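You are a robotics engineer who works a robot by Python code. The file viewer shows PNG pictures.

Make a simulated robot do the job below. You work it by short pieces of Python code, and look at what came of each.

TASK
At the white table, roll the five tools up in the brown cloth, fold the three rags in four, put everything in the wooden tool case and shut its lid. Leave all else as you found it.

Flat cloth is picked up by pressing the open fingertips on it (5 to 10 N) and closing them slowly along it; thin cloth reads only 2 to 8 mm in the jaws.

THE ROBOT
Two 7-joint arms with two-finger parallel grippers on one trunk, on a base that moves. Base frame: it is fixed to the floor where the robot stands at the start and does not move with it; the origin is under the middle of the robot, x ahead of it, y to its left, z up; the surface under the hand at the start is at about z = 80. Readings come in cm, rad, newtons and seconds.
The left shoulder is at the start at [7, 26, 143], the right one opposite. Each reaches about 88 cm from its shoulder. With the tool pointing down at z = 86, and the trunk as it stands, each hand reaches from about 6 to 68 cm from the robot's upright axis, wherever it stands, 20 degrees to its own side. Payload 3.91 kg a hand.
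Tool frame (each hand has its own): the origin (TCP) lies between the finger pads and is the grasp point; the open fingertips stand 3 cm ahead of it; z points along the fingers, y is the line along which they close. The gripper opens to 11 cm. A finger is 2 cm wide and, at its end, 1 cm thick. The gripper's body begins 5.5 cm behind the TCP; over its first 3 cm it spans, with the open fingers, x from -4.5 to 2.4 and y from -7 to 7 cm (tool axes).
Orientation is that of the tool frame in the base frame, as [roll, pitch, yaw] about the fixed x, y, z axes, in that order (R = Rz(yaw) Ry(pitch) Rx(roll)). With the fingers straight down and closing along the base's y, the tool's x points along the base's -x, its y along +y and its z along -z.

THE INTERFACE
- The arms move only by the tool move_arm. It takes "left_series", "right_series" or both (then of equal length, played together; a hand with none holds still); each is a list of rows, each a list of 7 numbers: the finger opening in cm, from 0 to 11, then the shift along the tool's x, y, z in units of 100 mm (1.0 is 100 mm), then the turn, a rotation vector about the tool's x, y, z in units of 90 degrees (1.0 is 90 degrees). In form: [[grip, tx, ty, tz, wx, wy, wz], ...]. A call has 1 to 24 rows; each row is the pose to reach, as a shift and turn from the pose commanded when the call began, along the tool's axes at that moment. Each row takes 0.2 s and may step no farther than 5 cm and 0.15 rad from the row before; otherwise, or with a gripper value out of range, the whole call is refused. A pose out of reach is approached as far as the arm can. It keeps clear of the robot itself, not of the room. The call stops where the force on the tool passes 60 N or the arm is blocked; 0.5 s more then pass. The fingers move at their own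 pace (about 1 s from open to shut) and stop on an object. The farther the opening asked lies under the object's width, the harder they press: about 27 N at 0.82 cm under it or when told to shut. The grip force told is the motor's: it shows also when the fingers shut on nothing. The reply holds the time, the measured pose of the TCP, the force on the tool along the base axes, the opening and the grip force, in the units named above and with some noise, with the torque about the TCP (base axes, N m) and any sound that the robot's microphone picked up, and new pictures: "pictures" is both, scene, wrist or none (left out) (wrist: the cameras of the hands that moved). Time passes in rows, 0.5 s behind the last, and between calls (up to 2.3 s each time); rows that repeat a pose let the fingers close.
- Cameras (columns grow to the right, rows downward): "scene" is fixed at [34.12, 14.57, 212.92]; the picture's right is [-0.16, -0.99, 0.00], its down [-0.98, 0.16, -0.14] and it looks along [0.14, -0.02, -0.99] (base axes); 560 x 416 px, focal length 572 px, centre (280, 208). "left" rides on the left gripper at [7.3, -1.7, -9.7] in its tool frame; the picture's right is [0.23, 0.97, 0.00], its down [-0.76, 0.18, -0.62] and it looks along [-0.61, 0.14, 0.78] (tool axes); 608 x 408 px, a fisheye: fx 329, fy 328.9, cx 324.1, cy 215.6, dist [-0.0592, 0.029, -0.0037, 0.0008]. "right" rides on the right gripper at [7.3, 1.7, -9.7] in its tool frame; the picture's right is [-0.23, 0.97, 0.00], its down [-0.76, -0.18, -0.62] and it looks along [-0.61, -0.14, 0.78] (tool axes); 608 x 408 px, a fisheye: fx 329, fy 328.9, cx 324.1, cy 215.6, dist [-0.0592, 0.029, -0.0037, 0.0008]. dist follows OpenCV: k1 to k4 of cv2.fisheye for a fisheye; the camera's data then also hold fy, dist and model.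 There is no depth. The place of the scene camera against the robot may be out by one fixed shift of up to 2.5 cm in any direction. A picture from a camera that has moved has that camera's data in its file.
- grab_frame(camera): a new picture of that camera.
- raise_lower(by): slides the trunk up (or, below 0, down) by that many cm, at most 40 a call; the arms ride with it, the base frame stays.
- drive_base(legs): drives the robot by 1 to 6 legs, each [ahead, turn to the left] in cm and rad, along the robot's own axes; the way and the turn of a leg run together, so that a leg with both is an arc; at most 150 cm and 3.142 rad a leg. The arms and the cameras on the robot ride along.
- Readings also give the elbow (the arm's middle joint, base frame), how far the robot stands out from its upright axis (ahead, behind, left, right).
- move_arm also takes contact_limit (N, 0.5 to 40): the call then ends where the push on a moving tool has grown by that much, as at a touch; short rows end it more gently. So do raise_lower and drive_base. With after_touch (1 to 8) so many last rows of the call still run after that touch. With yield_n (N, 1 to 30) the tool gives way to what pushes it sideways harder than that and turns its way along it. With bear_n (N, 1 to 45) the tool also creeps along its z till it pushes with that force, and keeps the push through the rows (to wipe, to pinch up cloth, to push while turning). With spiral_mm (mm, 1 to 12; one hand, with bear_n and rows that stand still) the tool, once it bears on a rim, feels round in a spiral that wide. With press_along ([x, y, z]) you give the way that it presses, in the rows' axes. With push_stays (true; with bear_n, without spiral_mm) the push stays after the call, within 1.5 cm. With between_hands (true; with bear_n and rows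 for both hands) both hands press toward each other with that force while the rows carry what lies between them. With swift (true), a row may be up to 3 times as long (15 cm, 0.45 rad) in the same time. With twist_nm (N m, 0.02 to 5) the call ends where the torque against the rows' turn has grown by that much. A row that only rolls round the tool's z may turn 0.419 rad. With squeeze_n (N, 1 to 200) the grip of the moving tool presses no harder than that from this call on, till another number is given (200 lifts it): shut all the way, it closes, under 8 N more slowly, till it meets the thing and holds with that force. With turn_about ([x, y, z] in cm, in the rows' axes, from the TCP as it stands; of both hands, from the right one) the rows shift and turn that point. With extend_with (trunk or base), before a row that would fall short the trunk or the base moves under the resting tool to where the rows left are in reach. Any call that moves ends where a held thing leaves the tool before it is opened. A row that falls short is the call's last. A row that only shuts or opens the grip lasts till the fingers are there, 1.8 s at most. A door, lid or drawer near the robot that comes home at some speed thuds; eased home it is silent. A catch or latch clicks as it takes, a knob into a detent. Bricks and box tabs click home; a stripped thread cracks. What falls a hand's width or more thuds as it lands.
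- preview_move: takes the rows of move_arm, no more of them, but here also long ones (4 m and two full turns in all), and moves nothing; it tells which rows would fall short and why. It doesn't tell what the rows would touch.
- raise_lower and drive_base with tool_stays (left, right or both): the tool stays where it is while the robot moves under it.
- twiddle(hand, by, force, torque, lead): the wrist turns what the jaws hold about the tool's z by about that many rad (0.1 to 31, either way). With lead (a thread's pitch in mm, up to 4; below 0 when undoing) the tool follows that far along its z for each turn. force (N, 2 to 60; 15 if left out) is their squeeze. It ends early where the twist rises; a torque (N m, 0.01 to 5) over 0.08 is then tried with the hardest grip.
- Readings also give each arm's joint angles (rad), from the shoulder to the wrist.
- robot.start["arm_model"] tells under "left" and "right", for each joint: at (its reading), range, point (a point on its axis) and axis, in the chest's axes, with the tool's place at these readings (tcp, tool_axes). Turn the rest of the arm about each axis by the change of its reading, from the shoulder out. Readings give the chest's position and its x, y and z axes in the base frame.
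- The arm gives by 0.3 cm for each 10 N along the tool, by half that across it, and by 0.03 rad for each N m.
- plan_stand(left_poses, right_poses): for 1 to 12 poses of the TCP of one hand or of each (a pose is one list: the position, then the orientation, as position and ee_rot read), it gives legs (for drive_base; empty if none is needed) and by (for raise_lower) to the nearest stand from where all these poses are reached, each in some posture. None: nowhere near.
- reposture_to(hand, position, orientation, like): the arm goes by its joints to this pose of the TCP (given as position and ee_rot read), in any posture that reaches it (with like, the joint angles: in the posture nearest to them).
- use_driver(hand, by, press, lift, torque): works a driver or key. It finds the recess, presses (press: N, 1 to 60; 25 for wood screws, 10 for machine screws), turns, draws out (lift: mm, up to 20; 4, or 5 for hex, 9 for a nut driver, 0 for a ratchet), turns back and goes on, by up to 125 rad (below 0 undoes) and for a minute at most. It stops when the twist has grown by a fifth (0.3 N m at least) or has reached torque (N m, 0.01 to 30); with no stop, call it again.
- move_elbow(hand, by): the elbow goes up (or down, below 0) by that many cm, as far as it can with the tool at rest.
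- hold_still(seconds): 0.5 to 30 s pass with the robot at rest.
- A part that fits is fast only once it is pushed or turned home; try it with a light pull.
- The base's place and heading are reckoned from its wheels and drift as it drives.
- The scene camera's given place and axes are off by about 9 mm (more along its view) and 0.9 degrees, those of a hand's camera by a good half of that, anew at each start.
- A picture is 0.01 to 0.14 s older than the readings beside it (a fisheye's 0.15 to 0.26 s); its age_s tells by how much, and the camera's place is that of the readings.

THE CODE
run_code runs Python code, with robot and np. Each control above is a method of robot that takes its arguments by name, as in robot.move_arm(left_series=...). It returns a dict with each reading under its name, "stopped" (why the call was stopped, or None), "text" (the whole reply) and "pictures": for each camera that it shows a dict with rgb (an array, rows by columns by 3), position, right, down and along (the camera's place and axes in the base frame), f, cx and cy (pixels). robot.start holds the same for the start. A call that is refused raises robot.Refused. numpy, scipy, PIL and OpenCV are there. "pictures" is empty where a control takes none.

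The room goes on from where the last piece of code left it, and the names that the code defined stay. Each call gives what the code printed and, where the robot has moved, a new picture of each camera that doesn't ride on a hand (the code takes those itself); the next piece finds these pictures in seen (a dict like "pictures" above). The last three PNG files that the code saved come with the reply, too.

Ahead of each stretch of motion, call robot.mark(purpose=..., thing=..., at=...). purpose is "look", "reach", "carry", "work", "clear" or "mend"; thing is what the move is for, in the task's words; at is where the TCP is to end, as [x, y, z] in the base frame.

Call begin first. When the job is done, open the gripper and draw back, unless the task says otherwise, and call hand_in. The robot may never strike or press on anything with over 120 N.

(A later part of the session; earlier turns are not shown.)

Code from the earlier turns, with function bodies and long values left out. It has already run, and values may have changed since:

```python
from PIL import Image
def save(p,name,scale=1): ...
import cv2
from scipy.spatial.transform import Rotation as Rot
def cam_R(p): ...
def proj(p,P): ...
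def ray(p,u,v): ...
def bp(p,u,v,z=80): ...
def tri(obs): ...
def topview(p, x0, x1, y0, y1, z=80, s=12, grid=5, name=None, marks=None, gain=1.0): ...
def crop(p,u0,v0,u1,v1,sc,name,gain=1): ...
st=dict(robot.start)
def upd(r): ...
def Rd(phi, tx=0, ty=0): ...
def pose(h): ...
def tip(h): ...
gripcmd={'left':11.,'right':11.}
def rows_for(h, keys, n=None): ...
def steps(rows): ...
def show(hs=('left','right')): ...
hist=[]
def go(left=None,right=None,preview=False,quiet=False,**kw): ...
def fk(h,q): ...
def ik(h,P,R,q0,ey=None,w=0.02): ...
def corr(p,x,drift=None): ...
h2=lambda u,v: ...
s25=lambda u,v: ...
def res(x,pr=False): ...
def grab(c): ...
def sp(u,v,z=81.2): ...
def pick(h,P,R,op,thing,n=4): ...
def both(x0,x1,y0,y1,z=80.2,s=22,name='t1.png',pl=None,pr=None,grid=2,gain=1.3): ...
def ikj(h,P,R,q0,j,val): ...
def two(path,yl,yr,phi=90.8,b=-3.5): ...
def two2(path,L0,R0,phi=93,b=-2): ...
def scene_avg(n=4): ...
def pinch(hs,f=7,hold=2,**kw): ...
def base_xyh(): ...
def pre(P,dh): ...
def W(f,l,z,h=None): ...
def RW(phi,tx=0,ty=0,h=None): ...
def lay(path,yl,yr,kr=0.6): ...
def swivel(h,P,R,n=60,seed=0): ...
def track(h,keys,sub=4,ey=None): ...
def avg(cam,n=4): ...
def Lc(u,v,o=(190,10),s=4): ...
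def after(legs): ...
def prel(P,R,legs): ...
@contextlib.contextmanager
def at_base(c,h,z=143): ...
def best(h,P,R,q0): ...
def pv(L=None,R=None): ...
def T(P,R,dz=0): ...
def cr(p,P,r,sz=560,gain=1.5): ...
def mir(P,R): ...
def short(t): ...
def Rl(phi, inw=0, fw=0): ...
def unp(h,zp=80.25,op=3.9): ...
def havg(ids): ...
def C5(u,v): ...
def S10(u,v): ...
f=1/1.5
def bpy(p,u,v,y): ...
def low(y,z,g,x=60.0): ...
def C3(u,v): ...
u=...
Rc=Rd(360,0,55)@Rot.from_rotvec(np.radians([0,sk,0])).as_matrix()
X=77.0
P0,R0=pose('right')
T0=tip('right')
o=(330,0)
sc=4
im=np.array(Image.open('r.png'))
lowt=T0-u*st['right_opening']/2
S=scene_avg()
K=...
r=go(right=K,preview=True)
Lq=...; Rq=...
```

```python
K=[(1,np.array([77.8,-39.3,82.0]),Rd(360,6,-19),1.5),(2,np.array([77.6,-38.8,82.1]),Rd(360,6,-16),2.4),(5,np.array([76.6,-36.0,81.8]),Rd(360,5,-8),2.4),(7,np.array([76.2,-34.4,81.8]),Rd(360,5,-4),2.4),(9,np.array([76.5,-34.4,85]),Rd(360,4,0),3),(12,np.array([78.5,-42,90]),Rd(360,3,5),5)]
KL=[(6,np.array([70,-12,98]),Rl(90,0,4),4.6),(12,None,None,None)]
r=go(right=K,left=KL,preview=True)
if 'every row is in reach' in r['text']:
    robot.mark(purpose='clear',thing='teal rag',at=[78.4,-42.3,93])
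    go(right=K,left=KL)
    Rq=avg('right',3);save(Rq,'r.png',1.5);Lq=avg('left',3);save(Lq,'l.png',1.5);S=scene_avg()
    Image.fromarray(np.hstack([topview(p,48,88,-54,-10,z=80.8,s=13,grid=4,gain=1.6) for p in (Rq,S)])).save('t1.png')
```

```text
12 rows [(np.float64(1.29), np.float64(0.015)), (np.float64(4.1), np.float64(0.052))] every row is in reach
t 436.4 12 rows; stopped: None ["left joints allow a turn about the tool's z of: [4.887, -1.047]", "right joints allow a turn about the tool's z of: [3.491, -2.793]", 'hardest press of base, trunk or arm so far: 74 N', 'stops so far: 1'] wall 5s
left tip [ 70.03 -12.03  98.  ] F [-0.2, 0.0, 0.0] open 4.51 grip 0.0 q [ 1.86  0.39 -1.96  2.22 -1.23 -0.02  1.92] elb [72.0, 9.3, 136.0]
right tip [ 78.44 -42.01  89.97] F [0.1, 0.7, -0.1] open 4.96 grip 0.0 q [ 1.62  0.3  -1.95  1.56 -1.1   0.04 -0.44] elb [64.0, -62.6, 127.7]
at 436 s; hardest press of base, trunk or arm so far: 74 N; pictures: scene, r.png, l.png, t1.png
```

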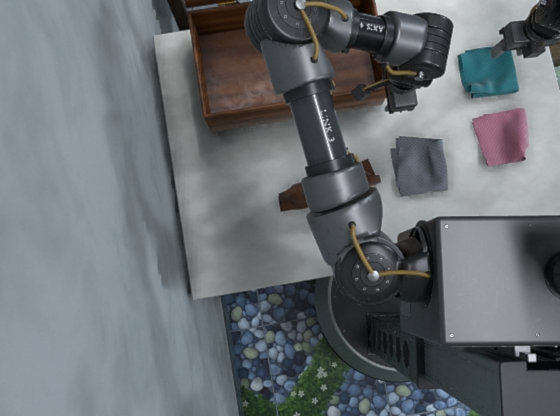

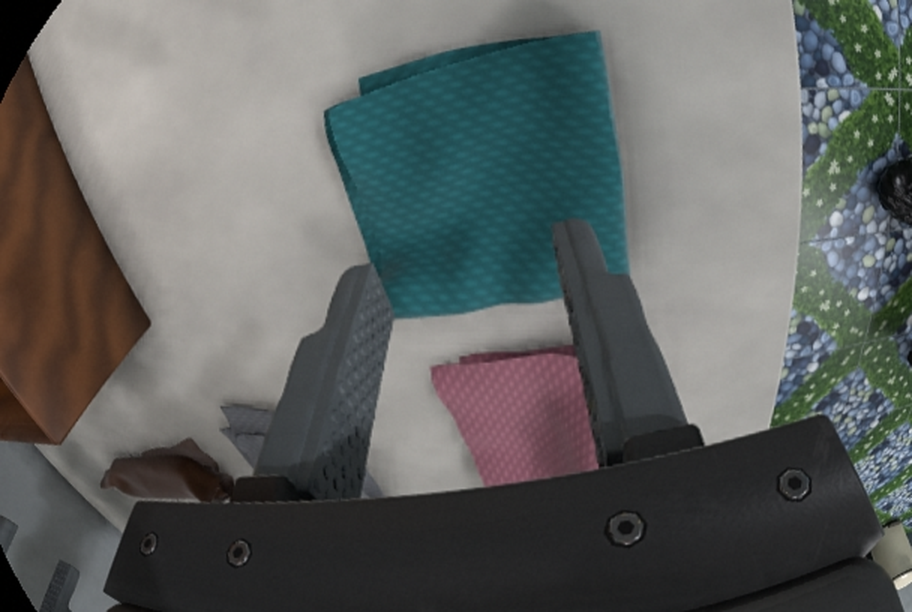

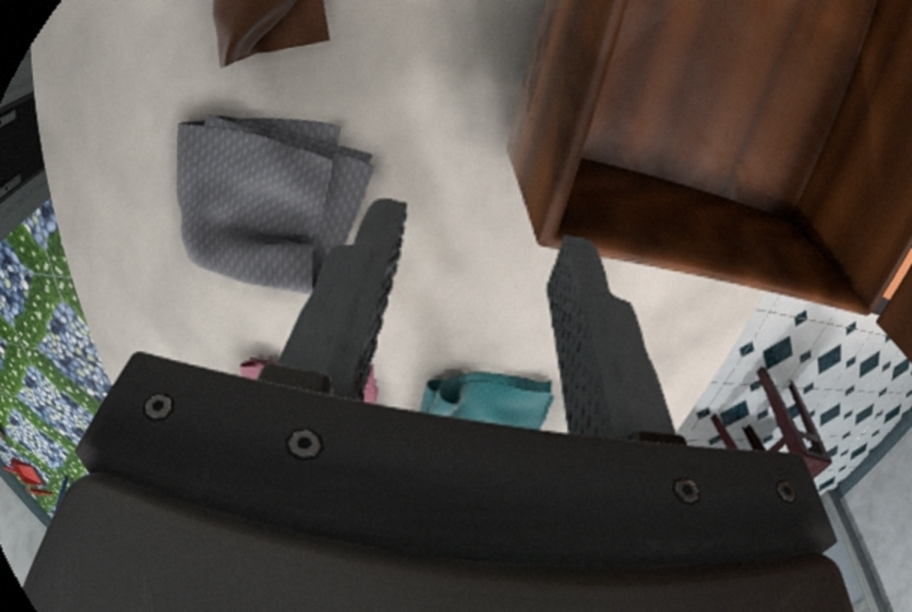

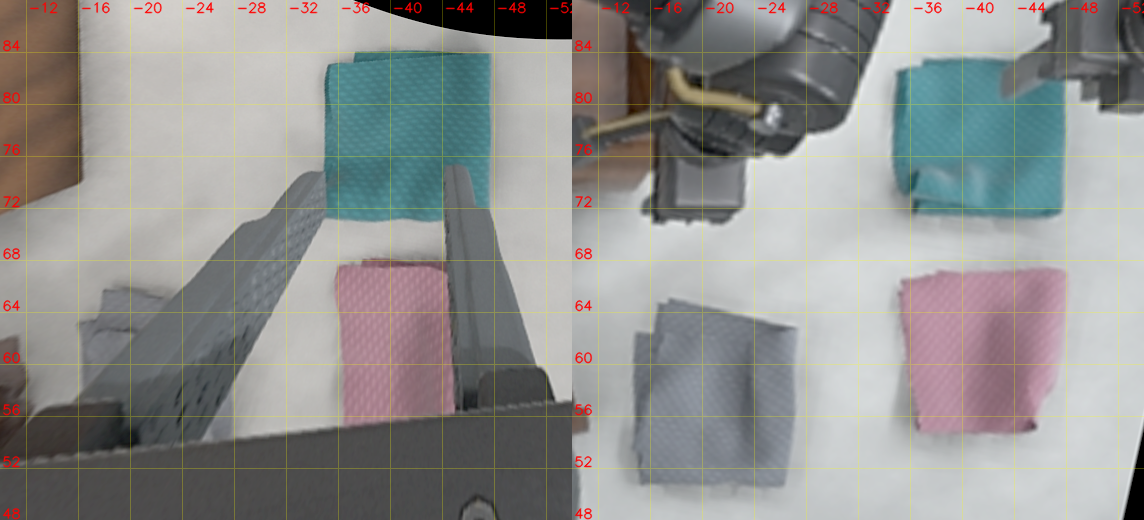

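```python
tp=np.array([[103,6,115.]])
c=[]
for i,p in enumerate(hist):
    if p['cam']=='scene': continue
    uv=proj(p,tp)[0];d=np.linalg.norm(tp[0]-p['position'])
    if 15<uv[0]<595 and 10<uv[1]<270 and (tp[0]-p['position'])@p['along']>0: c.append((i,p['cam'],np.round(uv),np.round(p['position'])))
for x in c[::2]: print(x)
```

```text
at 436 s; hardest press of base, trunk or arm so far: 74 N; pictures: none, as the robot has not moved
```

```python
for tp in (np.array([[103,-14,116.]]),np.array([[103,6,112.]]),np.array([[102,6,103.]])):
    c=[]
    for i,p in enumerate(hist):
        if p['cam']=='scene': continue
        uv=proj(p,tp)[0]
        if -20<uv[0]<620 and -10<uv[1]<400 and (tp[0]-p['position'])@p['along']>0: c.append((i,p['cam'][0],tuple(np.round(uv).astype(int).tolist()),tuple(np.round(p['position']).astype(int).tolist())))
    print(tp,len(c));seen_=set()
    for x in c:
        if x[3] not in seen_: print('  ',x);seen_.add(x[3])
```

```text
[[103. -14. 116.]] 3
   (139, 'r', (166, 377), (52, -45, 118))
   (213, 'r', (195, 386), (67, -61, 117))
[[103.   6. 112.]] 17
   (213, 'r', (251, 398), (67, -61, 117))
   (248, 'r', (-12, -8), (67, -73, 88))
   (331, 'r', (9, 65), (83, -73, 88))
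   (334, 'r', (5, 60), (83, -65, 90))
   (346, 'r', (-2, 66), (83, -67, 87))
[[102.   6. 103.]] 20
   (1, 'r', (520, 365), (49, -15, 109))
   (33, 'r', (53, 384), (47, -27, 106))
   (106, 'r', (57, 390), (63, -18, 100))
   (139, 'r', (266, 375), (52, -45, 118))
   (213, 'r', (271, 366), (67, -61, 117))
   (305, 'r', (335, 383), (81, -62, 117))
   (331, 'r', (43, 49), (83, -73, 88))
   (334, 'r', (42, 42), (83, -65, 90))
   (346, 'r', (34, 48), (83, -67, 87))
at 436 s; hardest press of base, trunk or arm so far: 74 N; pictures: none, as the robot has not moved
```

```python
A=havg([331,332,333]);B=havg([334,335]);Cc=havg([346,347])
crop(A,0,0,200,180,5,'r.png',1.9)
scn=[i for i,p in enumerate(hist) if p['cam']=='scene']
S0=havg([169,170,171,172])
crop(S0,140,0,400,60,4.5,'s.png',1.7)
L0=havg([191,192,193,194]);L1_=havg([178,179,180,181])
a=np.array(Image.fromarray((255*(L0['rgb'][0:200,448:608]/255.)**(1/1.8)).astype(np.uint8)).resize((560,700),Image.BICUBIC))
b=np.array(Image.fromarray((255*(L1_['rgb'][0:200,448:608]/255.)**(1/1.8)).astype(np.uint8)).resize((560,700),Image.BICUBIC))
Image.fromarray(np.hstack([a,b])).save('l.png')
print(A['position'],B['position'],Cc['position'])
```

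```text
[ 83.06 -73.32  88.04] [ 83.33 -65.41  90.05] [ 83.29 -67.35  87.31]
at 436 s; hardest press of base, trunk or arm so far: 74 N; pictures: r.png, s.png, l.png
```

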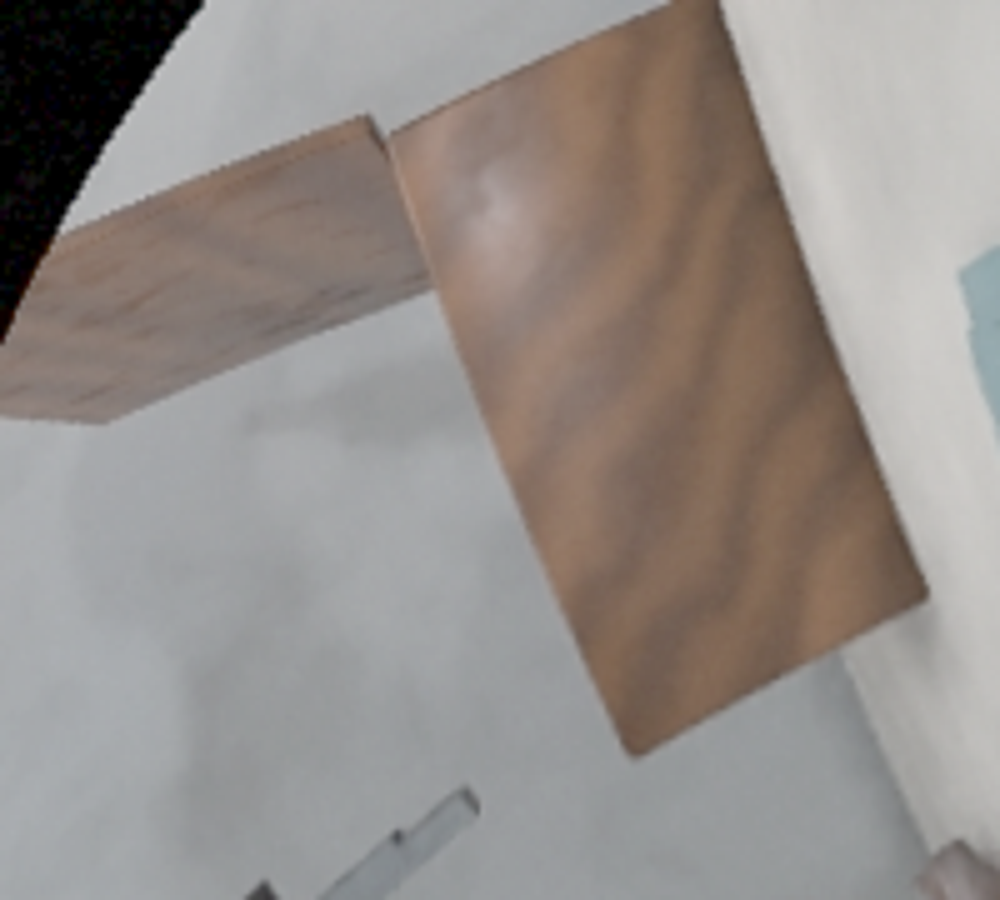

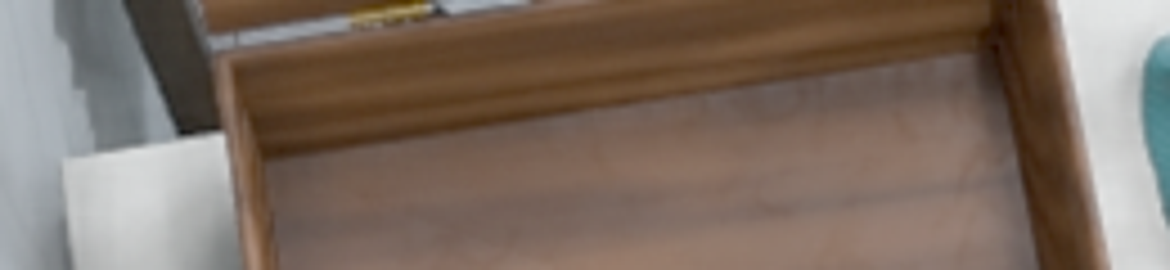

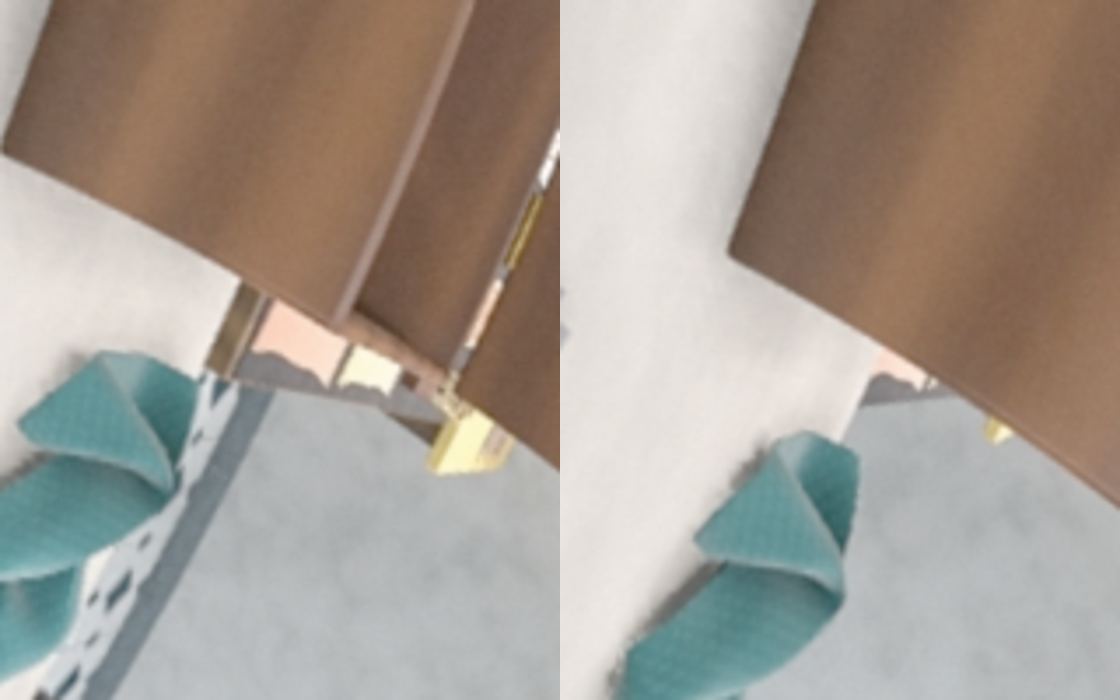

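```python
def A5(u,v): return ((u+.5)/5-.5,(v+.5)/5-.5)
for nm,(u_,v_),y in [('case near top',(635,757),-14.9),('case near bot',(928,595),-14.9),('case far top',(390,135),-14.6),('lid low outer',(366,115),-14.6),('lid low inner',(378,140),-14.6),('lid up outer',(52,240),-14.6),('lid up inner',(45,265),-14.6),('lid top left',(105,423),26.5),('lid top edge',(0,415),18),('lid left low',(432,290),26.5)]:
    p=A;a=np.array(p['position'])
    # ray through pixel
    uv=A5(u_,v_);P1=bp(p,*uv,a[2]+10);P2=bp(p,*uv,a[2]-10)
    d=P1-a if np.linalg.norm(proj(p,np.array([P1]))[0]-uv)<1 and (P1-a)@p['along']>0 else P2-a
    print(nm,np.round(a+d*(y-a[1])/d[1],1))
Image.fromarray(np.hstack([topview(S0,68,104,-20,32,z=z,s=11,grid=2,gain=1.7) for z in (92.1,81)])).save('t1.png')
def P15(p,u,v): return (p,u/1.5,v/1.5)
print('inner floor corners',bp(Lq,583*f,158*f,81),bp(Lq,795*f,208*f,81),'rim',bp(Lq,538*f,243*f,92.1),bp(Lq,560*f,235*f,92.1),bp(Lq,868*f,300*f,92.1))
print(tri([(Lq,583*f,158*f),(hist[-20] if False else havg([i for i,p in enumerate(hist) if p['cam']=='left' and abs(p['position'][1]+9.7)<1.5 and p['position'][2]>105 and p['position'][0]>66][:2]),525*f,72*f)]))
```

```text
case near top [ 73.2 -14.9  91.6]
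case near bot [ 73.6 -14.9  79.6]
case far top [ 97.6 -14.6  92.2]
lid low outer [ 98.7 -14.6  92.8]
lid low inner [ 97.7 -14.6  92.6]
lid up outer [100.5 -14.6 104.7]
lid up inner [ 99.9 -14.6 105.2]
lid top left [100.9  26.5 116.7]
lid top edge [103.2  18.  119.9]
lid left low [97.7 26.5 95.4]
inner floor corners [ 78.5  -13.75  81.  ] [ 97.76 -12.2   81.  ] rim [ 73.69 -14.76  92.1 ] [ 74.54 -14.16  92.1 ] [ 97.72 -13.25  92.1 ]
(array([ 76.79, -13.21,  84.2 ]), [np.float64(0.66), np.float64(0.66)])
at 436 s; hardest press of base, trunk or arm so far: 74 N; pictures: t1.png
```

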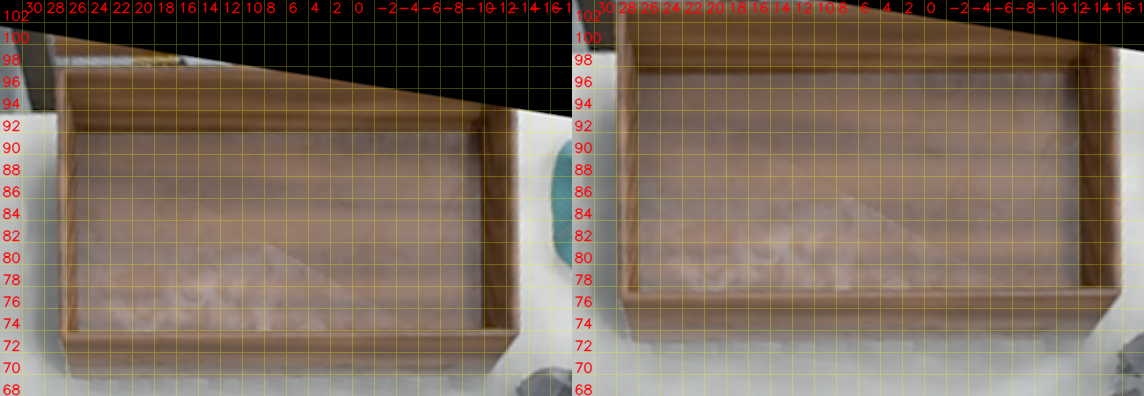

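```python
def TT(P,R,c,h,z):
    c0,h0=base_xyh();Q=Rot.from_euler('z',h0-h,degrees=True).as_matrix()
    return Q@(np.array(P,float)-[c[0],c[1],0])+[c0[0],c0[1],st['chest position'][2]-z],Q@R
curL=(tip('left'),pose('left')[1]);curR=(tip('right'),pose('right')[1])
def chk(c,h,z,L=None,R=None):
    n=max(len(L or []),len(R or []))
    parkL=(W(48,26,st['chest position'][2]-30),RW(90,10,0));parkR=(W(48,-30,st['chest position'][2]-30),RW(300,10,0))
    l=[TT(*x,c,h,z) for x in L] if L else [parkL]*n;r_=[TT(*x,c,h,z) for x in R] if R else [parkR]*n
    return short(pv(l,r_))
Rleft=[((82,5,105),Rd(360,5,15)),((82,22,104),Rd(360,5,20)),((82,22,93.5),Rd(360,5,25)),((82,14,82.3),Rd(360,3,35)),((82,1.5,82.3),Rd(360,3,28))]
Lright=[((82,-10,104),Rd(0,5,-20)),((82,-10,93.5),Rd(0,5,-25)),((82,-2.5,82.3),Rd(0,3,-35))]
rollL=[((75,16.3,100),Rl(90,-5,15)),((93,16.3,96),Rl(90,-8,22)),((93,16.3,81.4),Rl(90,-8,22))];rollR=[((75,-4.5,100),Rl(270,-5,15)),((93,-4.5,96),Rl(270,-8,22)),((93,-4.5,81.4),Rl(270,-8,22))]
pickL=[((60,11.3,92),Rl(90,0,5)),((55,11.3,80.3),Rl(90,0,0)),((58,12,92),Rl(90,0,5)),((66,14,99),Rl(90,0,10))];pickR=[((60,-9.7,92),Rl(270,0,5)),((55.6,-9.7,80.3),Rl(270,0,0)),((58,-9,92),Rl(270,0,5)),((66,-7,99),Rl(270,0,10))]
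for c,h in [((35,-15),15),((35,-15),25),((33,-11),15),((36,-10),12)]:
    for z in (135,143):
        print(c,h,z,'\n  Rleft',chk(c,h,z,R=Rleft),'\n  Lright',chk(c,h,z,L=Lright),'\n  roll',chk(c,h,z,rollL,rollR),'\n  pick',chk(c,h,z,pickL,pickR))
```

```text
(35, -15) 15 135 
  Rleft right : row 2, 3 row 2: joint 2 at its end  
  Lright every row is in reach 
  roll every row is in reach 
  pick every row is in reach
(35, -15) 15 143 
  Rleft right : row 2, 3, 4 row 2: joint 2 at its end  
  Lright every row is in reach 
  roll every row is in reach 
  pick every row is in reach
(35, -15) 25 135 
  Rleft every row is in reach 
  Lright every row is in reach 
  roll every row is in reach 
  pick right : row 3 row 3: joint 5, 7 at its end 
(35, -15) 25 143 
  Rleft every row is in reach 
  Lright every row is in reach 
  roll every row is in reach 
  pick every row is in reach
(33, -11) 15 135 
  Rleft every row is in reach 
  Lright every row is in reach 
  roll every row is in reach 
  pick every row is in reach
(33, -11) 15 143 
  Rleft every row is in reach 
  Lright every row is in reach 
  roll every row is in reach 
  pick every row is in reach
(36, -10) 12 135 
  Rleft every row is in reach 
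  Lright every row is in reach 
  roll every row is in reach 
  pick left : row 4 row 4: joint 3, 4 at its end 
(36, -10) 12 143 
  Rleft every row is in reach 
  Lright every row is in reach 
  roll every row is in reach 
  pick every row is in reach
at 436 s; hardest press of base, trunk or arm so far: 74 N; pictures: scene
```

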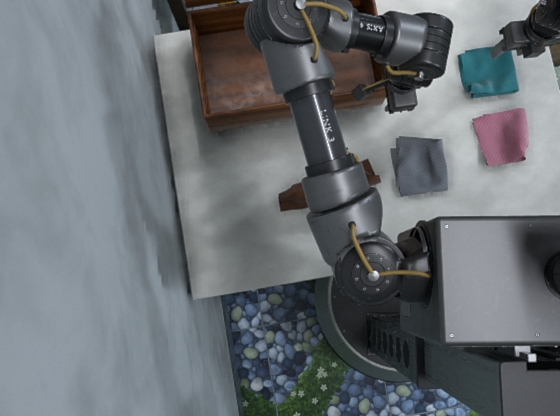

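```python
S=scene_avg()
crop(S,300,200,560,416,4,'s.png',2.0)
A1=havg([248,249,250]);crop(A1,60,180,460,350,2.8,'r.png',2.2)
print(A1['position'])
print(pv([(W(12,8,86+0),RW(90,0,0))],None))
```

```text
[ 67.1  -73.47  88.  ]
left hand would fall short: row 1 (row 1: joint 3, 4 at its end (1 is at the shoulder); short by 19.3 cm and 0.087 rad; the last pose is in reach with the trunk moved by 15.0 cm; with extend_with the robot looks for a place from which the rows are in reach)
at 436 s; hardest press of base, trunk or arm so far: 74 N; pictures: scene, s.png, r.png
```

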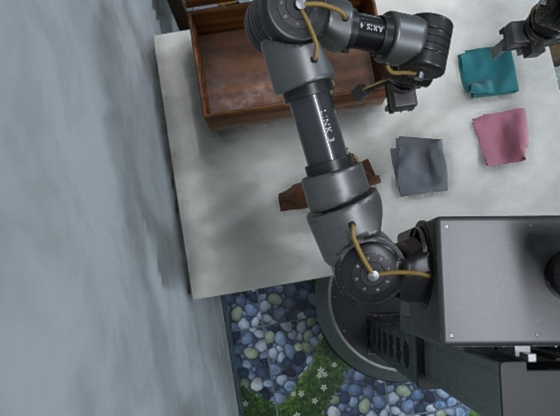

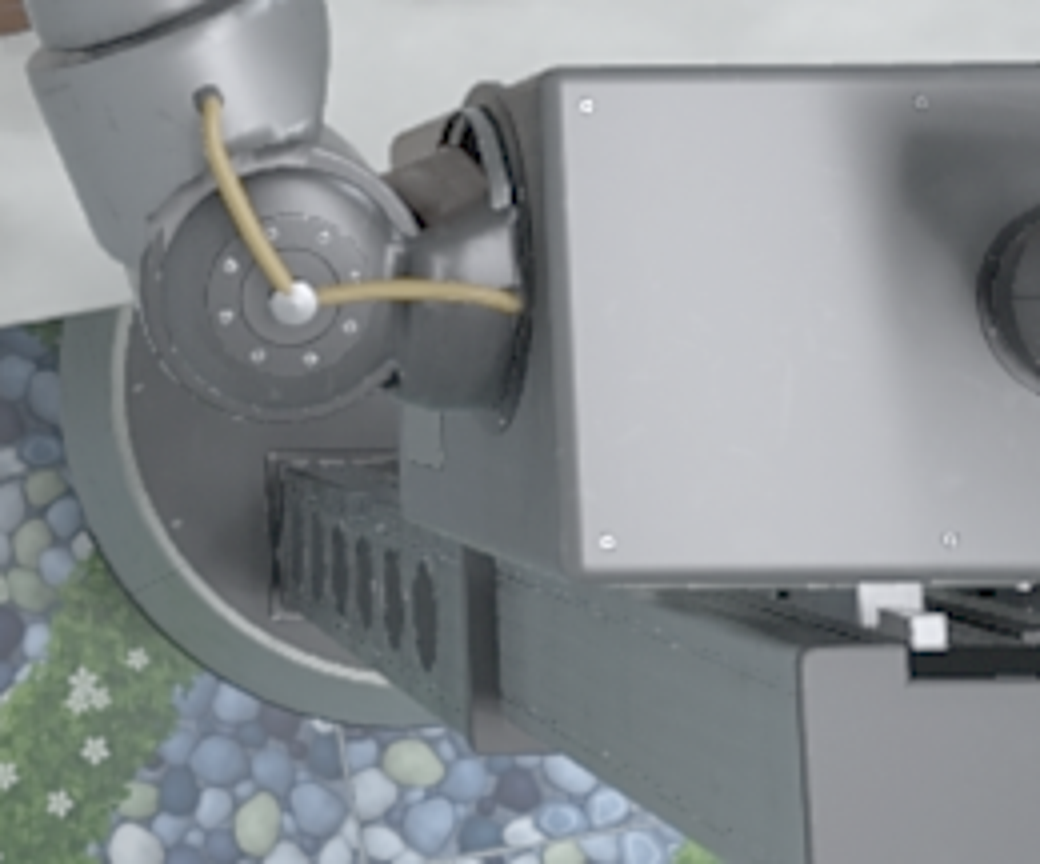

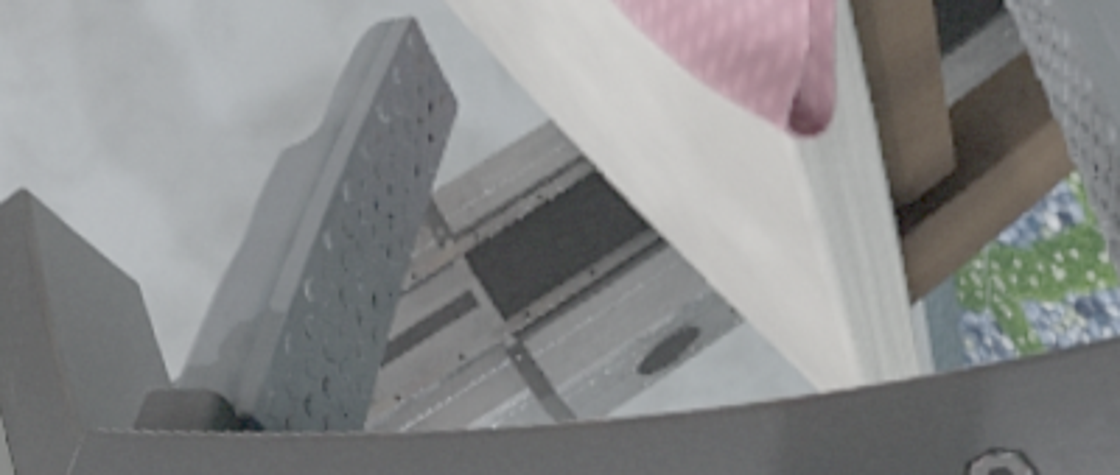

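```python
print('table front edge',[np.round(bp(S,u_,v_,80),1) for u_,v_ in [(300,282),(330,277.5),(195,298)]])
Rteal=[((78,-45,92),Rd(360,0,5)),((77,-45.5,80.3),Rd(360,0,0)),((78,-40,100),Rd(360,5,10))]
Rpink=[((62,-45,92),Rd(360,0,5)),((61,-45.5,80.3),Rd(360,0,0)),((66,-40,100),Rd(360,5,10))]
lidL=[((85,6,122),Rl(90,0,35)),((102.5,6,114),Rl(90,0,30)),((92,6,114),Rl(90,0,35)),((81,6,106),Rl(90,0,50)),((75,6,93.5),Rl(90,0,70))]
lidR=[((85,0,122),Rl(270,0,35)),((102.5,0,114),Rl(270,0,30)),((92,0,114),Rl(270,0,35)),((81,0,106),Rl(270,0,50)),((75,0,93.5),Rl(270,0,70))]
for c,h in [((31.5,-14),22),((31.5,-12),18),((32,-9),14)]:
    for z in (135,143):
        print(c,h,z,'\n  Rleft',chk(c,h,z,R=Rleft),'\n  Lright',chk(c,h,z,L=Lright),'\n  roll',chk(c,h,z,rollL,rollR),'\n  pick',chk(c,h,z,pickL,pickR),'\n  teal',chk(c,h,z,R=Rteal),'\n  pink',chk(c,h,z,R=Rpink),'\n  lidL',chk(c,h,z,L=lidL),'\n  lidR',chk(c,h,z,R=lidR))
```

```text
table front edge [array([34.7, 10.9, 80. ]), array([34.7,  4. , 80. ]), array([34.8, 35.3, 80. ])]
(31.5, -14) 22 135 
  Rleft every row is in reach 
  Lright every row is in reach 
  roll every row is in reach 
  pick every row is in reach 
  teal every row is in reach 
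  pink right : row 1, 3 row 1: joint 3, 4 at its end  
  lidL every row is in reach 
  lidR right : row 4, 5 row 4: joint 2, 5 at its end 
(31.5, -14) 22 143 
  Rleft every row is in reach 
  Lright every row is in reach 
  roll left : row 3 row 3: joint 3 at its end  
  pick every row is in reach 
  teal every row is in reach 
  pink right : row 3 row 3: joint 4 at its end  
  lidL left : row 5 row 5: joint 3 at its end  
  lidR right : row 4, 5 row 4: joint 2, 5 at its end 
(31.5, -12) 18 135 
  Rleft every row is in reach 
  Lright every row is in reach 
  roll every row is in reach 
  pick every row is in reach 
  teal every row is in reach 
  pink right : row 3 row 3: joint 3, 4 at its end  
  lidL left : row 5 row 5: joint 2, 3, 5 at its end  
  lidR right : row 4, 5 row 4: the arm would meet the robot's body; short by 2.4 cm and 0.035 rad; 
(31.5, -12) 18 143 
  Rleft every row is in reach 
  Lright every row is in reach 
  roll left : row 3 row 3: the arm is stretched; short by 0.8 cm and 0.0 rad; another posture o 
  pick every row is in reach 
  teal every row is in reach 
  pink every row is in reach 
  lidL every row is in reach 
  lidR right : row 4, 5 row 4: joint 2, 5 at its end 
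(32, -9) 14 135 
  Rleft every row is in reach 
  Lright every row is in reach 
  roll every row is in reach 
  pick every row is in reach 
  teal every row is in reach 
  pink right : row 3 row 3: joint 3, 4 at its end  
  lidL left : row 5 row 5: joint 2, 5 at its end  
  lidR right : row 4, 5 row 4: joint 2, 5 at its end 
(32, -9) 14 143 
  Rleft every row is in reach 
  Lright every row is in reach 
  roll every row is in reach 
  pick every row is in reach 
  teal every row is in reach 
  pink every row is in reach 
  lidL left : row 5 row 5: joint 3, 5 at its end  
  lidR right : row 4, 5 row 4: joint 2, 5 at its end
at 436 s; hardest press of base, trunk or arm so far: 74 N; pictures: scene
```

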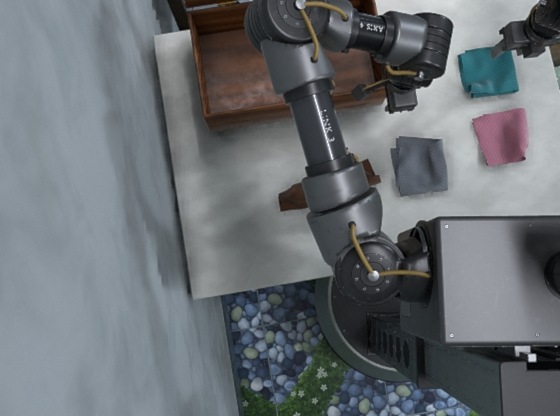

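```python
legs=[[0,np.radians(56)],[8.8,np.radians(-24)]];c,h=after(legs);print(c,h)
for z in (135,139):
    print(z,'\n  Rleft',chk(c,h,z,R=Rleft),'\n  Lright',chk(c,h,z,L=Lright),'\n  roll',chk(c,h,z,rollL,rollR),'\n  pick',chk(c,h,z,pickL,pickR),'\n  teal',chk(c,h,z,R=Rteal),'\n  lidL',chk(c,h,z,L=lidL))
qLu=np.array(st['left_joint angles'])
with at_base(c,h,137):
    for nm,PP in (('pick',pickL),('roll',rollL),('rag',Lright),('lid',lidL)):
        for P,R in PP:
            q,e,el=ik('left',np.array(P)-3*R[:,2],R,qLu)
            out=[]
            for j3 in (-1.8,-2.1,-2.5):
                q2,e2,el2=ikj('left',np.array(P)-3*R[:,2],R,q,2,j3);out.append('%s e%.1f'%(np.round(el2),e2))
            print(nm,P,np.round(q,2),np.round(el),'|',out)
```

```text
[ 32.29 -17.23] 23.998728463226797
135 
  Rleft every row is in reach 
  Lright every row is in reach 
  roll every row is in reach 
  pick every row is in reach 
  teal every row is in reach 
  lidL every row is in reach
139 
  Rleft every row is in reach 
  Lright every row is in reach 
  roll every row is in reach 
  pick every row is in reach 
  teal every row is in reach 
  lidL left : row 5 row 5: joint 3 at its end 
pick (60, 11.3, 92) [ 1.48  0.31 -2.14  2.16 -1.08 -0.48  1.35] [ 58.  33. 132.] | ['[ 54.  34. 125.] e0.0', '[ 57.  33. 131.] e0.0', '[ 62.  27. 139.] e0.0']
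pick (55, 11.3, 80.3) [ 1.25  0.29 -2.31  1.93 -0.85 -0.55  1.13] [ 56.  31. 124.] | ['[ 48.  33. 116.] e0.0', '[ 53.  33. 120.] e0.0', '[ 59.  29. 126.] e0.0']
pick (58, 12, 92) [ 1.46  0.35 -2.14  2.22 -1.11 -0.53  1.37] [ 57.  34. 131.] | ['[ 53.  35. 125.] e0.0', '[ 56.  34. 131.] e0.0', '[ 61.  29. 138.] e0.0']
pick (66, 14, 99) [ 1.65  0.38 -2.06  2.15 -1.09 -0.35  1.28] [ 56.  35. 138.] | ['[ 55.  36. 133.] e0.0', '[ 57.  34. 139.] e0.0', '[ 59.  28. 147.] e0.0']
roll (75, 16.3, 100) [ 1.71  0.28 -2.12  1.89 -1.01 -0.3   1.15] [ 59.  32. 141.] | ['[ 57.  34. 134.] e0.0', '[ 58.  32. 140.] e0.0', '[ 61.  26. 147.] e0.0']
roll (93, 16.3, 96) [ 1.63 -0.08 -2.4   1.11 -0.69  0.    0.96] [ 65.  20. 137.] | ['[ 63.  24. 130.] e0.0', '[ 64.  22. 134.] e0.0', '[ 65.  19. 138.] e0.0']
roll (93, 16.3, 81.4) [ 1.23 -0.22 -2.57  0.55 -0.53  0.12  0.84] [ 63.  14. 122.] | ['[ 61.  15. 120.] e0.0', '[ 62.  14. 121.] e0.0', '[ 63.  14. 122.] e0.0']
rag (82, -10, 104) [ 1.85 -0.22 -2.26  1.48 -0.46  0.32 -0.14] [ 65.  14. 145.] | ['[ 65.  18. 137.] e0.0', '[ 65.  16. 142.] e0.0', '[ 64.  10. 148.] e0.0']
rag (82, -10, 93.5) [ 1.62 -0.24 -2.44  1.32 -0.25  0.27 -0.22] [ 66.  14. 136.] | ['[ 64.  18. 127.] e0.0', '[ 65.  17. 132.] e0.0', '[ 66.  13. 137.] e0.0']
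rag (82, -2.5, 82.3) [ 1.29 -0.12 -2.57  0.93 -0.01  0.53 -0.42] [ 63.  18. 124.] | ['[ 60.  19. 119.] e0.0', '[ 61.  20. 121.] e0.0', '[ 62.  19. 124.] e0.0']
lid (85, 6, 122) [ 2.05  0.15 -1.87  1.88 -1.06 -0.21  1.32] [ 58.  26. 154.] | ['[ 58.  27. 152.] e0.0', '[ 57.  23. 158.] e0.0', '[ 55.  14. 164.] e0.0']
lid (102.5, 6, 114) [ 1.87 -0.27 -2.36  0.89 -0.64  0.32  1.04] [ 65.  12. 145.] | ['[ 66.  14. 141.] e0.0', '[ 65.  13. 143.] e0.0', '[ 65.  11. 146.] e0.0']
lid (92, 6, 114) [ 1.91  0.03 -2.05  1.59 -0.84 -0.23  1.15] [ 62.  23. 148.] | ['[ 62.  25. 143.] e0.0', '[ 62.  22. 149.] e0.0', '[ 61.  15. 155.] e0.0']
lid (81, 6, 106) [ 1.68  0.14 -2.12  2.09 -0.87 -1.02  1.35] [ 61.  27. 140.] | ['[ 59.  31. 132.] e0.0', '[ 61.  28. 139.] e0.0', '[ 63.  18. 148.] e0.0']
lid (75, 6, 93.5) [ 1.29 -0.12 -2.57  1.87 -1.19 -1.76  2.03] [ 63.  18. 124.] | ['[ 57.  24. 118.] e4.4', '[ 59.  22. 119.] e2.3', '[ 62.  19. 123.] e0.0']
at 436 s; hardest press of base, trunk or arm so far: 74 N; pictures: scene
```

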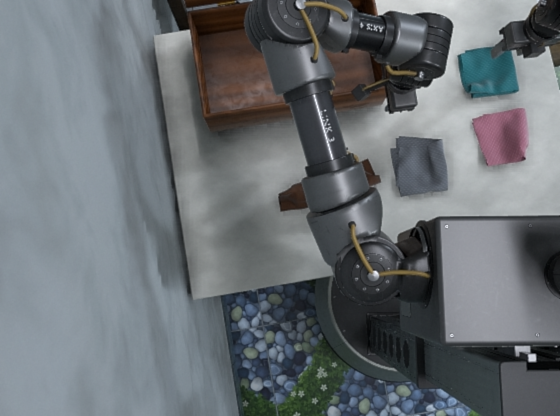

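```python
def clampP(x): return [((x,-55,87),Rd(320,3,22)),((x,-62.5,83),Rd(360,0,55)),((x,-57,78.5),Rd(360,0,55)),((x,-56,82),Rd(360,0,55)),((x+2,-52,95),Rd(360,5,30)),((78,-35,104),Rd(360,5,15))]
def pushP(x,y0): return [((x,y0,88),Rl(270,0,0)),((x,y0,80.1),Rl(270,0,0)),((x,-38,80.1),Rl(270,0,0)),((x,-48,80.1),Rl(270,0,0))]
Rright=[((82,-10,104),Rd(360,5,-8)),((82,-10,93.5),Rd(360,5,-15)),((82,-2.5,82.3),Rd(360,3,-22)),((82,1.5,83),Rd(360,3,-10))]
Rmid=[((82,9,104),Rd(360,5,20)),((82,9.5,93.5),Rd(360,5,25)),((82,1.5,82.3),Rd(360,3,28))]
for c,h,z in [((32.3,-17.2),24,127),((32.3,-17.2),24,133),((32.3,-17.2),10,133),((25.2,-22.4),-8,127),((25.2,-22.4),5,133),((25.2,-22.4),15,127),((25.2,-22.4),28,127)]:
    print(c,h,z)
    for nm,PP in [('clamp77',clampP(77.5)),('clamp61',clampP(61)),('push77',pushP(77.5,-33)),('push61',pushP(61,-33)),('pushgrey',pushP(58,-13)),('right',Rright),('mid',Rmid),('left',Rleft)]:
        t=chk(c,h,z,R=PP)
        print('   ',nm,'ok' if 'every' in t else t[:70])
```

```text
(32.3, -17.2) 24 127
    clamp77 right : row 6 row 6: joint 4 at its end 
    clamp61 right : row 1, 6 row 1: joint 3, 4 at its end 
    push77 ok
    push61 right : row 1, 2, 3, 4 row 1: joint 3, 4 at its end 
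    pushgrey right : row 3, 4 row 3: joint 3, 4 at its end 
    right ok
    mid ok
    left ok
(32.3, -17.2) 24 133
    clamp77 right : row 6 row 6: joint 4 at its end 
    clamp61 right : row 6 row 6: joint 4 at its end 
    push77 ok
    push61 right : row 1 row 1: joint 3, 4 at its end 
    pushgrey ok
    right ok
    mid ok
    left ok
(32.3, -17.2) 10 133
    clamp77 ok
    clamp61 ok
    push77 ok
    push61 ok
    pushgrey ok
    right right : row 3, 4 row 3: joint 2, 5 at its end 
    mid ok
    left right : row 2, 3, 4 row 2: joint 2 at its end 
(25.2, -22.4) -8 127
    clamp77 ok
    clamp61 ok
    push77 ok
    push61 ok
    pushgrey right : row 1, 2 row 1: joint 2, 5 at its end 
    right right : row 1, 2, 3, 4 row 1: joint 2, 5 at its end 
    mid right : row 1, 2, 3 row 1: joint 2 at its end 
    left right : row 1, 2, 3, 4, 5 row 1: joint 2 at its end 
(25.2, -22.4) 5 133
    clamp77 ok
    clamp61 ok
    push77 ok
    push61 ok
    pushgrey ok
    right right : row 1, 2, 3, 4 row 1: joint 2, 5 at its end 
    mid right : row 1, 2, 3 row 1: joint 2 at its end 
    left right : row 1, 2, 3, 4, 5 row 1: joint 2 at its end 
(25.2, -22.4) 15 127
    clamp77 ok
    clamp61 ok
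    push77 ok
    push61 ok
    pushgrey ok
    right right : row 3, 4 row 3: joint 2, 5 at its end 
    mid ok
    left right : row 2, 3, 4 row 2: joint 2 at its end 
(25.2, -22.4) 28 127
    clamp77 ok
    clamp61 right : row 6 row 6: joint 4 at its end 
    push77 ok
    push61 right : row 1 row 1: joint 3, 4 at its end 
    pushgrey ok
    right right : row 3, 4 row 3: joint 2, 3 at its end 
    mid ok
    left right : row 2, 3 row 2: joint 2, 3 at its end
at 436 s; hardest press of base, trunk or arm so far: 74 N; pictures: scene
```

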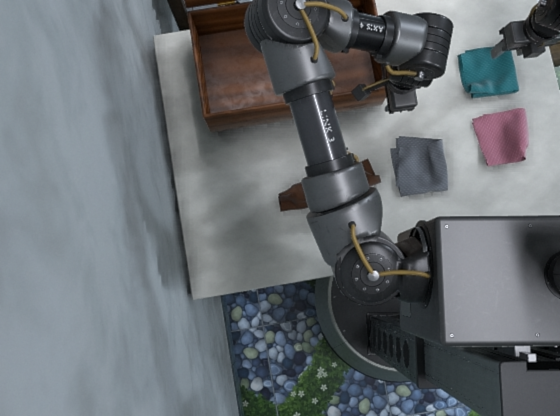

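```python
R0=Rl(270,0)
K=[(5,np.array([78,-36,89]),Rd(318,1,2),6),(10,np.array([77.6,-32.3,85]),Rd(275),6.5),(13,np.array([77.5,-32.3,80.7]),R0,6.5),(14,np.array([77.5,-32.7,80.08]),R0,6.5),(20,np.array([77.5,-39.5,80.05]),R0,6.5)]
r=go(right=K,preview=True)
if 'every row is in reach' in r['text']:
    robot.mark(purpose='carry',thing='teal rag',at=[77.5,-49.2,83])
    go(right=K)
    Rq=avg('right',2);save(Rq,'r.png',1.5);S=scene_avg();crop(S,450,25,560,125,8,'s.png',1.6)
```

```text
Traceback (most recent call last):
  File "code170", line 3, in <module>
    r=go(right=K,preview=True)
  File "code7", line 12, in go
    if n>24: raise Exception('too many rows %d'%n)
             ^^^^^^^^^^^^^^^^^^^^^^^^^^^^^^^^^^^^^
Exception: too many rows 25
at 436 s; hardest press of base, trunk or arm so far: 74 N; pictures: none, as the robot has not moved
```

```python
K=[(6,np.array([78,-36,89]),Rd(316,1,2),6),(12,np.array([77.6,-32.3,84]),Rd(275),6.5),(14,np.array([77.5,-32.3,80.8]),R0,6.5),(15,np.array([77.5,-32.7,80.08]),R0,6.5),(20,np.array([77.5,-39.5,80.05]),R0,6.5)]
r=go(right=K,preview=True)
if 'every row is in reach' in r['text']:
    robot.mark(purpose='carry',thing='teal rag',at=[77.5,-49.2,83])
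    go(right=K)
    Rq=avg('right',2);save(Rq,'r.png',1.5);S=scene_avg();crop(S,450,25,560,125,8,'s.png',1.6)
```

```text
20 rows [(np.float64(1.75), np.float64(0.145))] every row is in reach
t 441.5 20 rows; stopped: None ["right joints allow a turn about the tool's z of: [2.094, -4.363]", 'hardest press of base, trunk or arm so far: 74 N', 'stops so far: 1'] wall 7s
right tip [ 77.54 -39.52  80.03] F [-0.5, -0.2, 0.8] open 5.54 grip 0.1 q [ 1.41  0.14 -1.94  1.3  -1.15 -0.05  1.04] elb [65.0, -56.7, 119.5]
at 442 s; hardest press of base, trunk or arm so far: 74 N; pictures: scene, r.png, s.png
```

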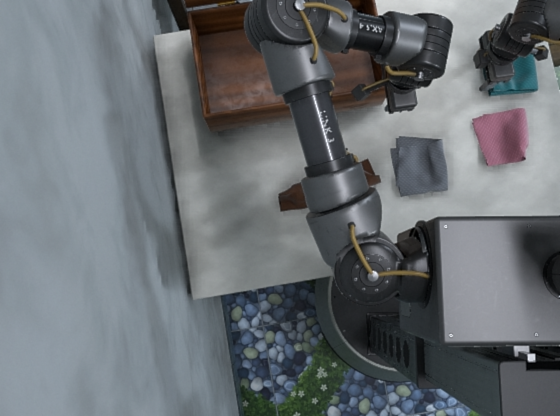

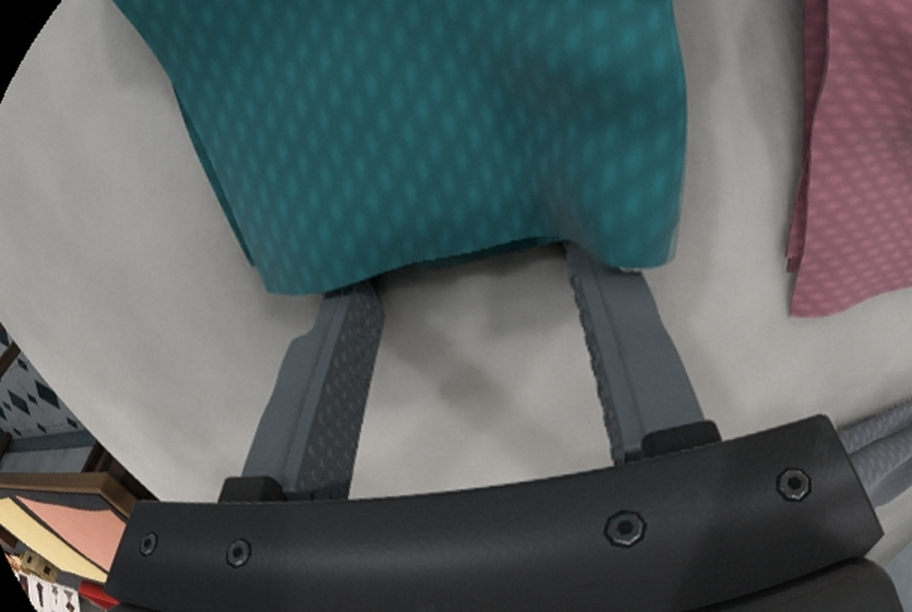

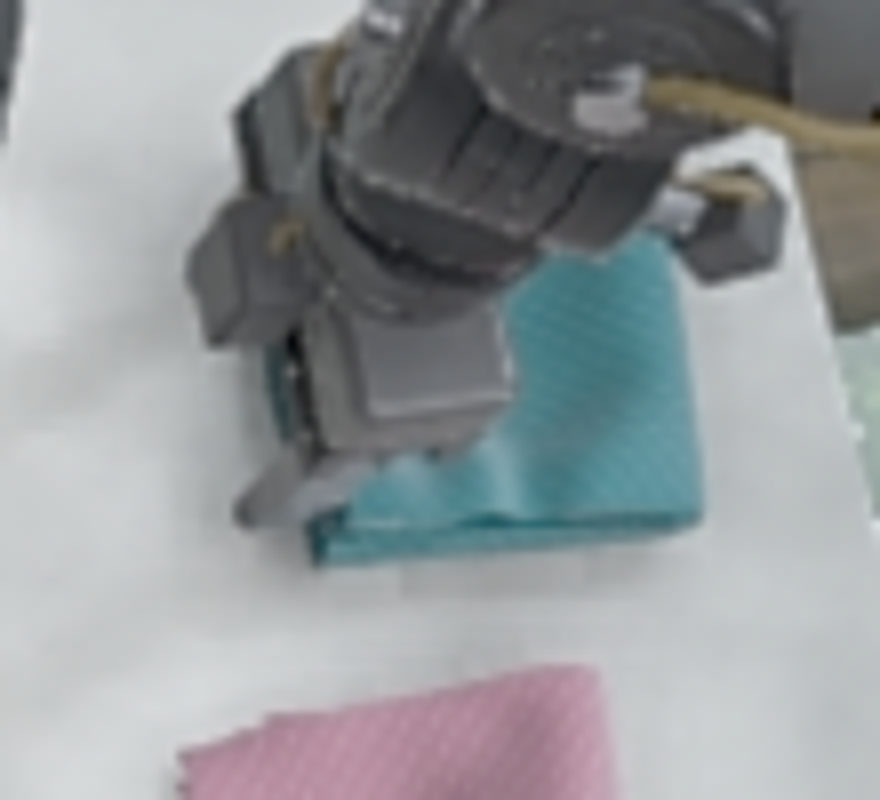

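```python
cz=[bp(S,450+u_/8,25+v_/8,80.6) for u_,v_ in [(700,500),(672,250)]];print(cz,gripcmd)
d=-61.3-np.mean([p_[1] for p_ in cz]);y1=-39.5+d;print(y1)
K=[(7,np.array([77.5,y1,80.05]),R0,None),(8,np.array([77.5,y1+0.2,80.2]),R0,None),(9,np.array([77.5,y1+0.8,81.5]),R0,None),(12,np.array([77.5,y1,87]),Rd(282,0,4),7)]
robot.mark(purpose='carry',thing='teal rag',at=[77.5,y1,83])
go(right=K)
Rpre=avg('right',2);save(Rpre,'l.png',1.5)
Rc=Rd(360,0,55)@Rot.from_rotvec(np.radians([0,4,0])).as_matrix()
K=[(4,np.array([77.4,-56.5,88.5]),Rd(310,3,25),7.5),(9,np.array([77.4,-62,86.5]),Rd(350,5,47),8),(12,np.array([77.4,-62.8,82.8]),Rc,8)]
r=go(right=K,preview=True)
if 'every row is in reach' in r['text']:
    robot.mark(purpose='reach',thing='teal rag',at=[77.2,-65.2,84.5])
    go(right=K)
    Rq=avg('right',3);save(Rq,'r.png',1.5)
```

```text
[array([ 71.62, -52.4 ,  80.6 ]), array([ 79.42, -53.24,  80.6 ])] {'left': 4.6, 'right': 6.5}
-47.98050410088313
t 444.6 12 rows; stopped: None ["right joints allow a turn about the tool's z of: [2.269, -4.014]", 'hardest press of base, trunk or arm so far: 74 N', 'stops so far: 1'] wall 6s
right tip [ 77.55 -47.9   87.09] F [0.1, 0.4, 0.0] open 6.86 grip 0.0 q [ 1.57  0.39 -1.96  1.52 -1.13  0.06  0.78] elb [62.6, -65.8, 125.5]
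15 rows [(np.float64(2.29), np.float64(0.147))] every row is in reach
t 448.1 15 rows; stopped: None ["right joints allow a turn about the tool's z of: [4.712, -3.142]", 'hardest press of base, trunk or arm so far: 74 N', 'stops so far: 1'] wall 2s
right tip [ 77.42 -62.88  82.73] F [0.4, 1.5, -0.5] open 8.06 grip 0.1 q [ 1.26  0.71 -2.09  0.84 -0.33  1.16 -1.  ] elb [53.5, -75.5, 115.9]
at 448 s; hardest press of base, trunk or arm so far: 74 N; pictures: scene, l.png, r.png
```

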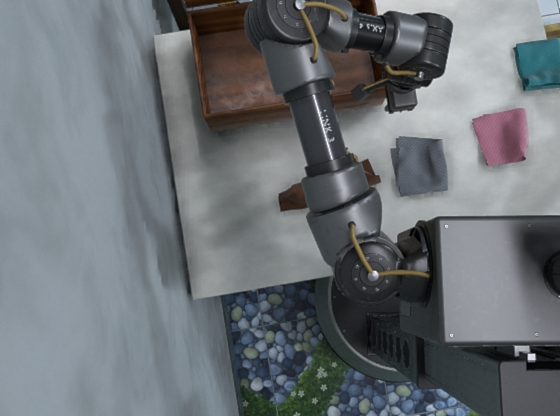

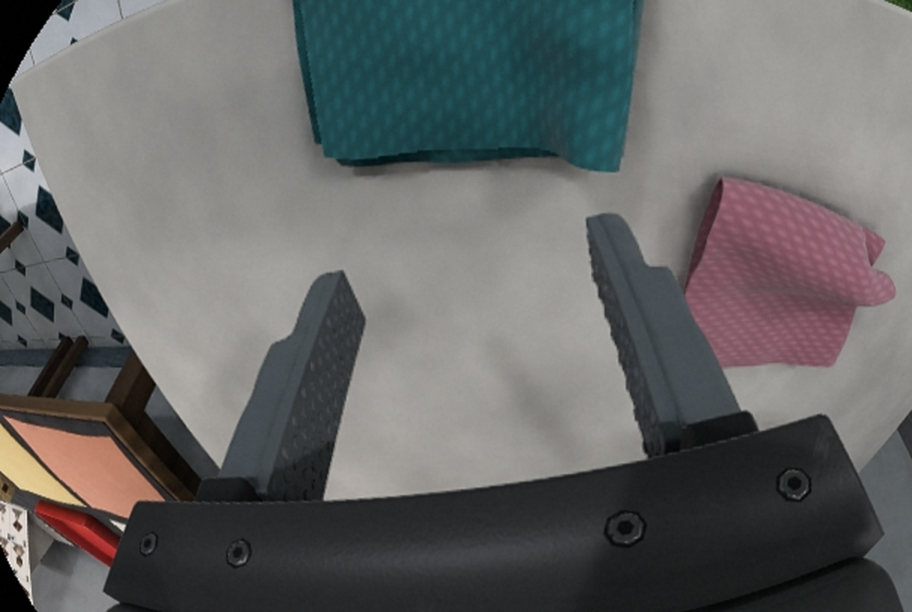

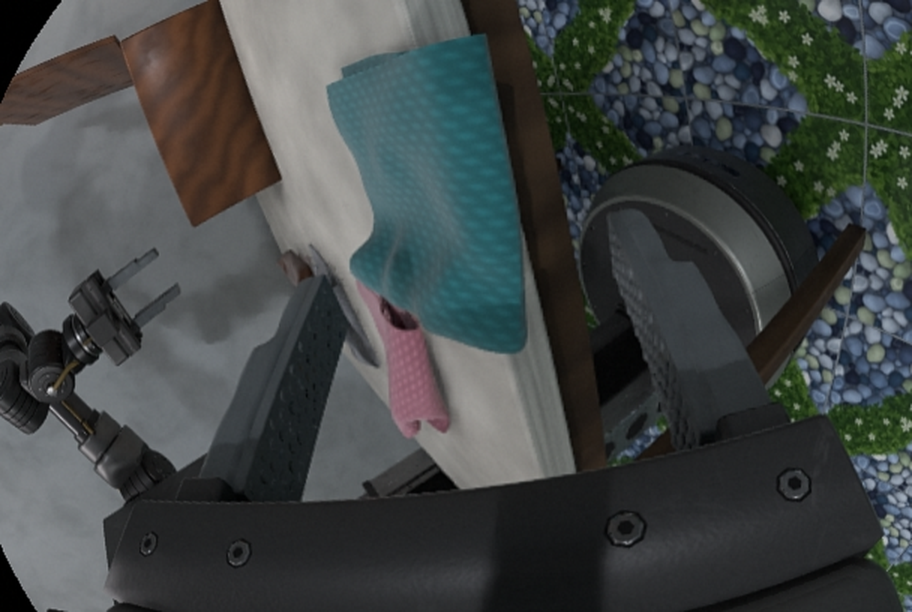

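```python
def bpx(p,u,v,x):
    a=bp(p,u,v,70.);c=np.array(p['position']);d=a-c;return c+d*(x-c[0])/d[0]
for x in (71.3,71.8,72.3): print('near',bpx(Rq,520*f,351*f,x))
for y in (-59.5,-60,-60.5,-61): print('far',bpy(Rq,486*f,35*f,y),'mid',bpy(Rq,514*f,190*f,y))
print('tail',[bp(Rpre,u_*f,v_*f,80.5) for u_,v_ in [(322,155),(620,170),(450,150)]])
crop(Rq,200,0,400,250,4,'r.png',1.8)
```

```text
near [ 71.3  -60.08  80.01]
near [ 71.8  -60.64  80.34]
near [ 72.3  -61.2   80.67]
far [ 83.61 -59.5   77.99] mid [ 77.64 -59.5   78.31]
far [ 83.62 -60.    78.35] mid [ 77.85 -60.    78.65]
far [ 83.62 -60.5   78.71] mid [ 78.06 -60.5   79.  ]
far [ 83.63 -61.    79.06] mid [ 78.28 -61.    79.34]
tail [array([ 83.37, -49.14,  80.5 ]), array([ 71.46, -48.09,  80.5 ]), array([ 78.26, -48.93,  80.5 ])]
at 448 s; hardest press of base, trunk or arm so far: 74 N; pictures: r.png
```

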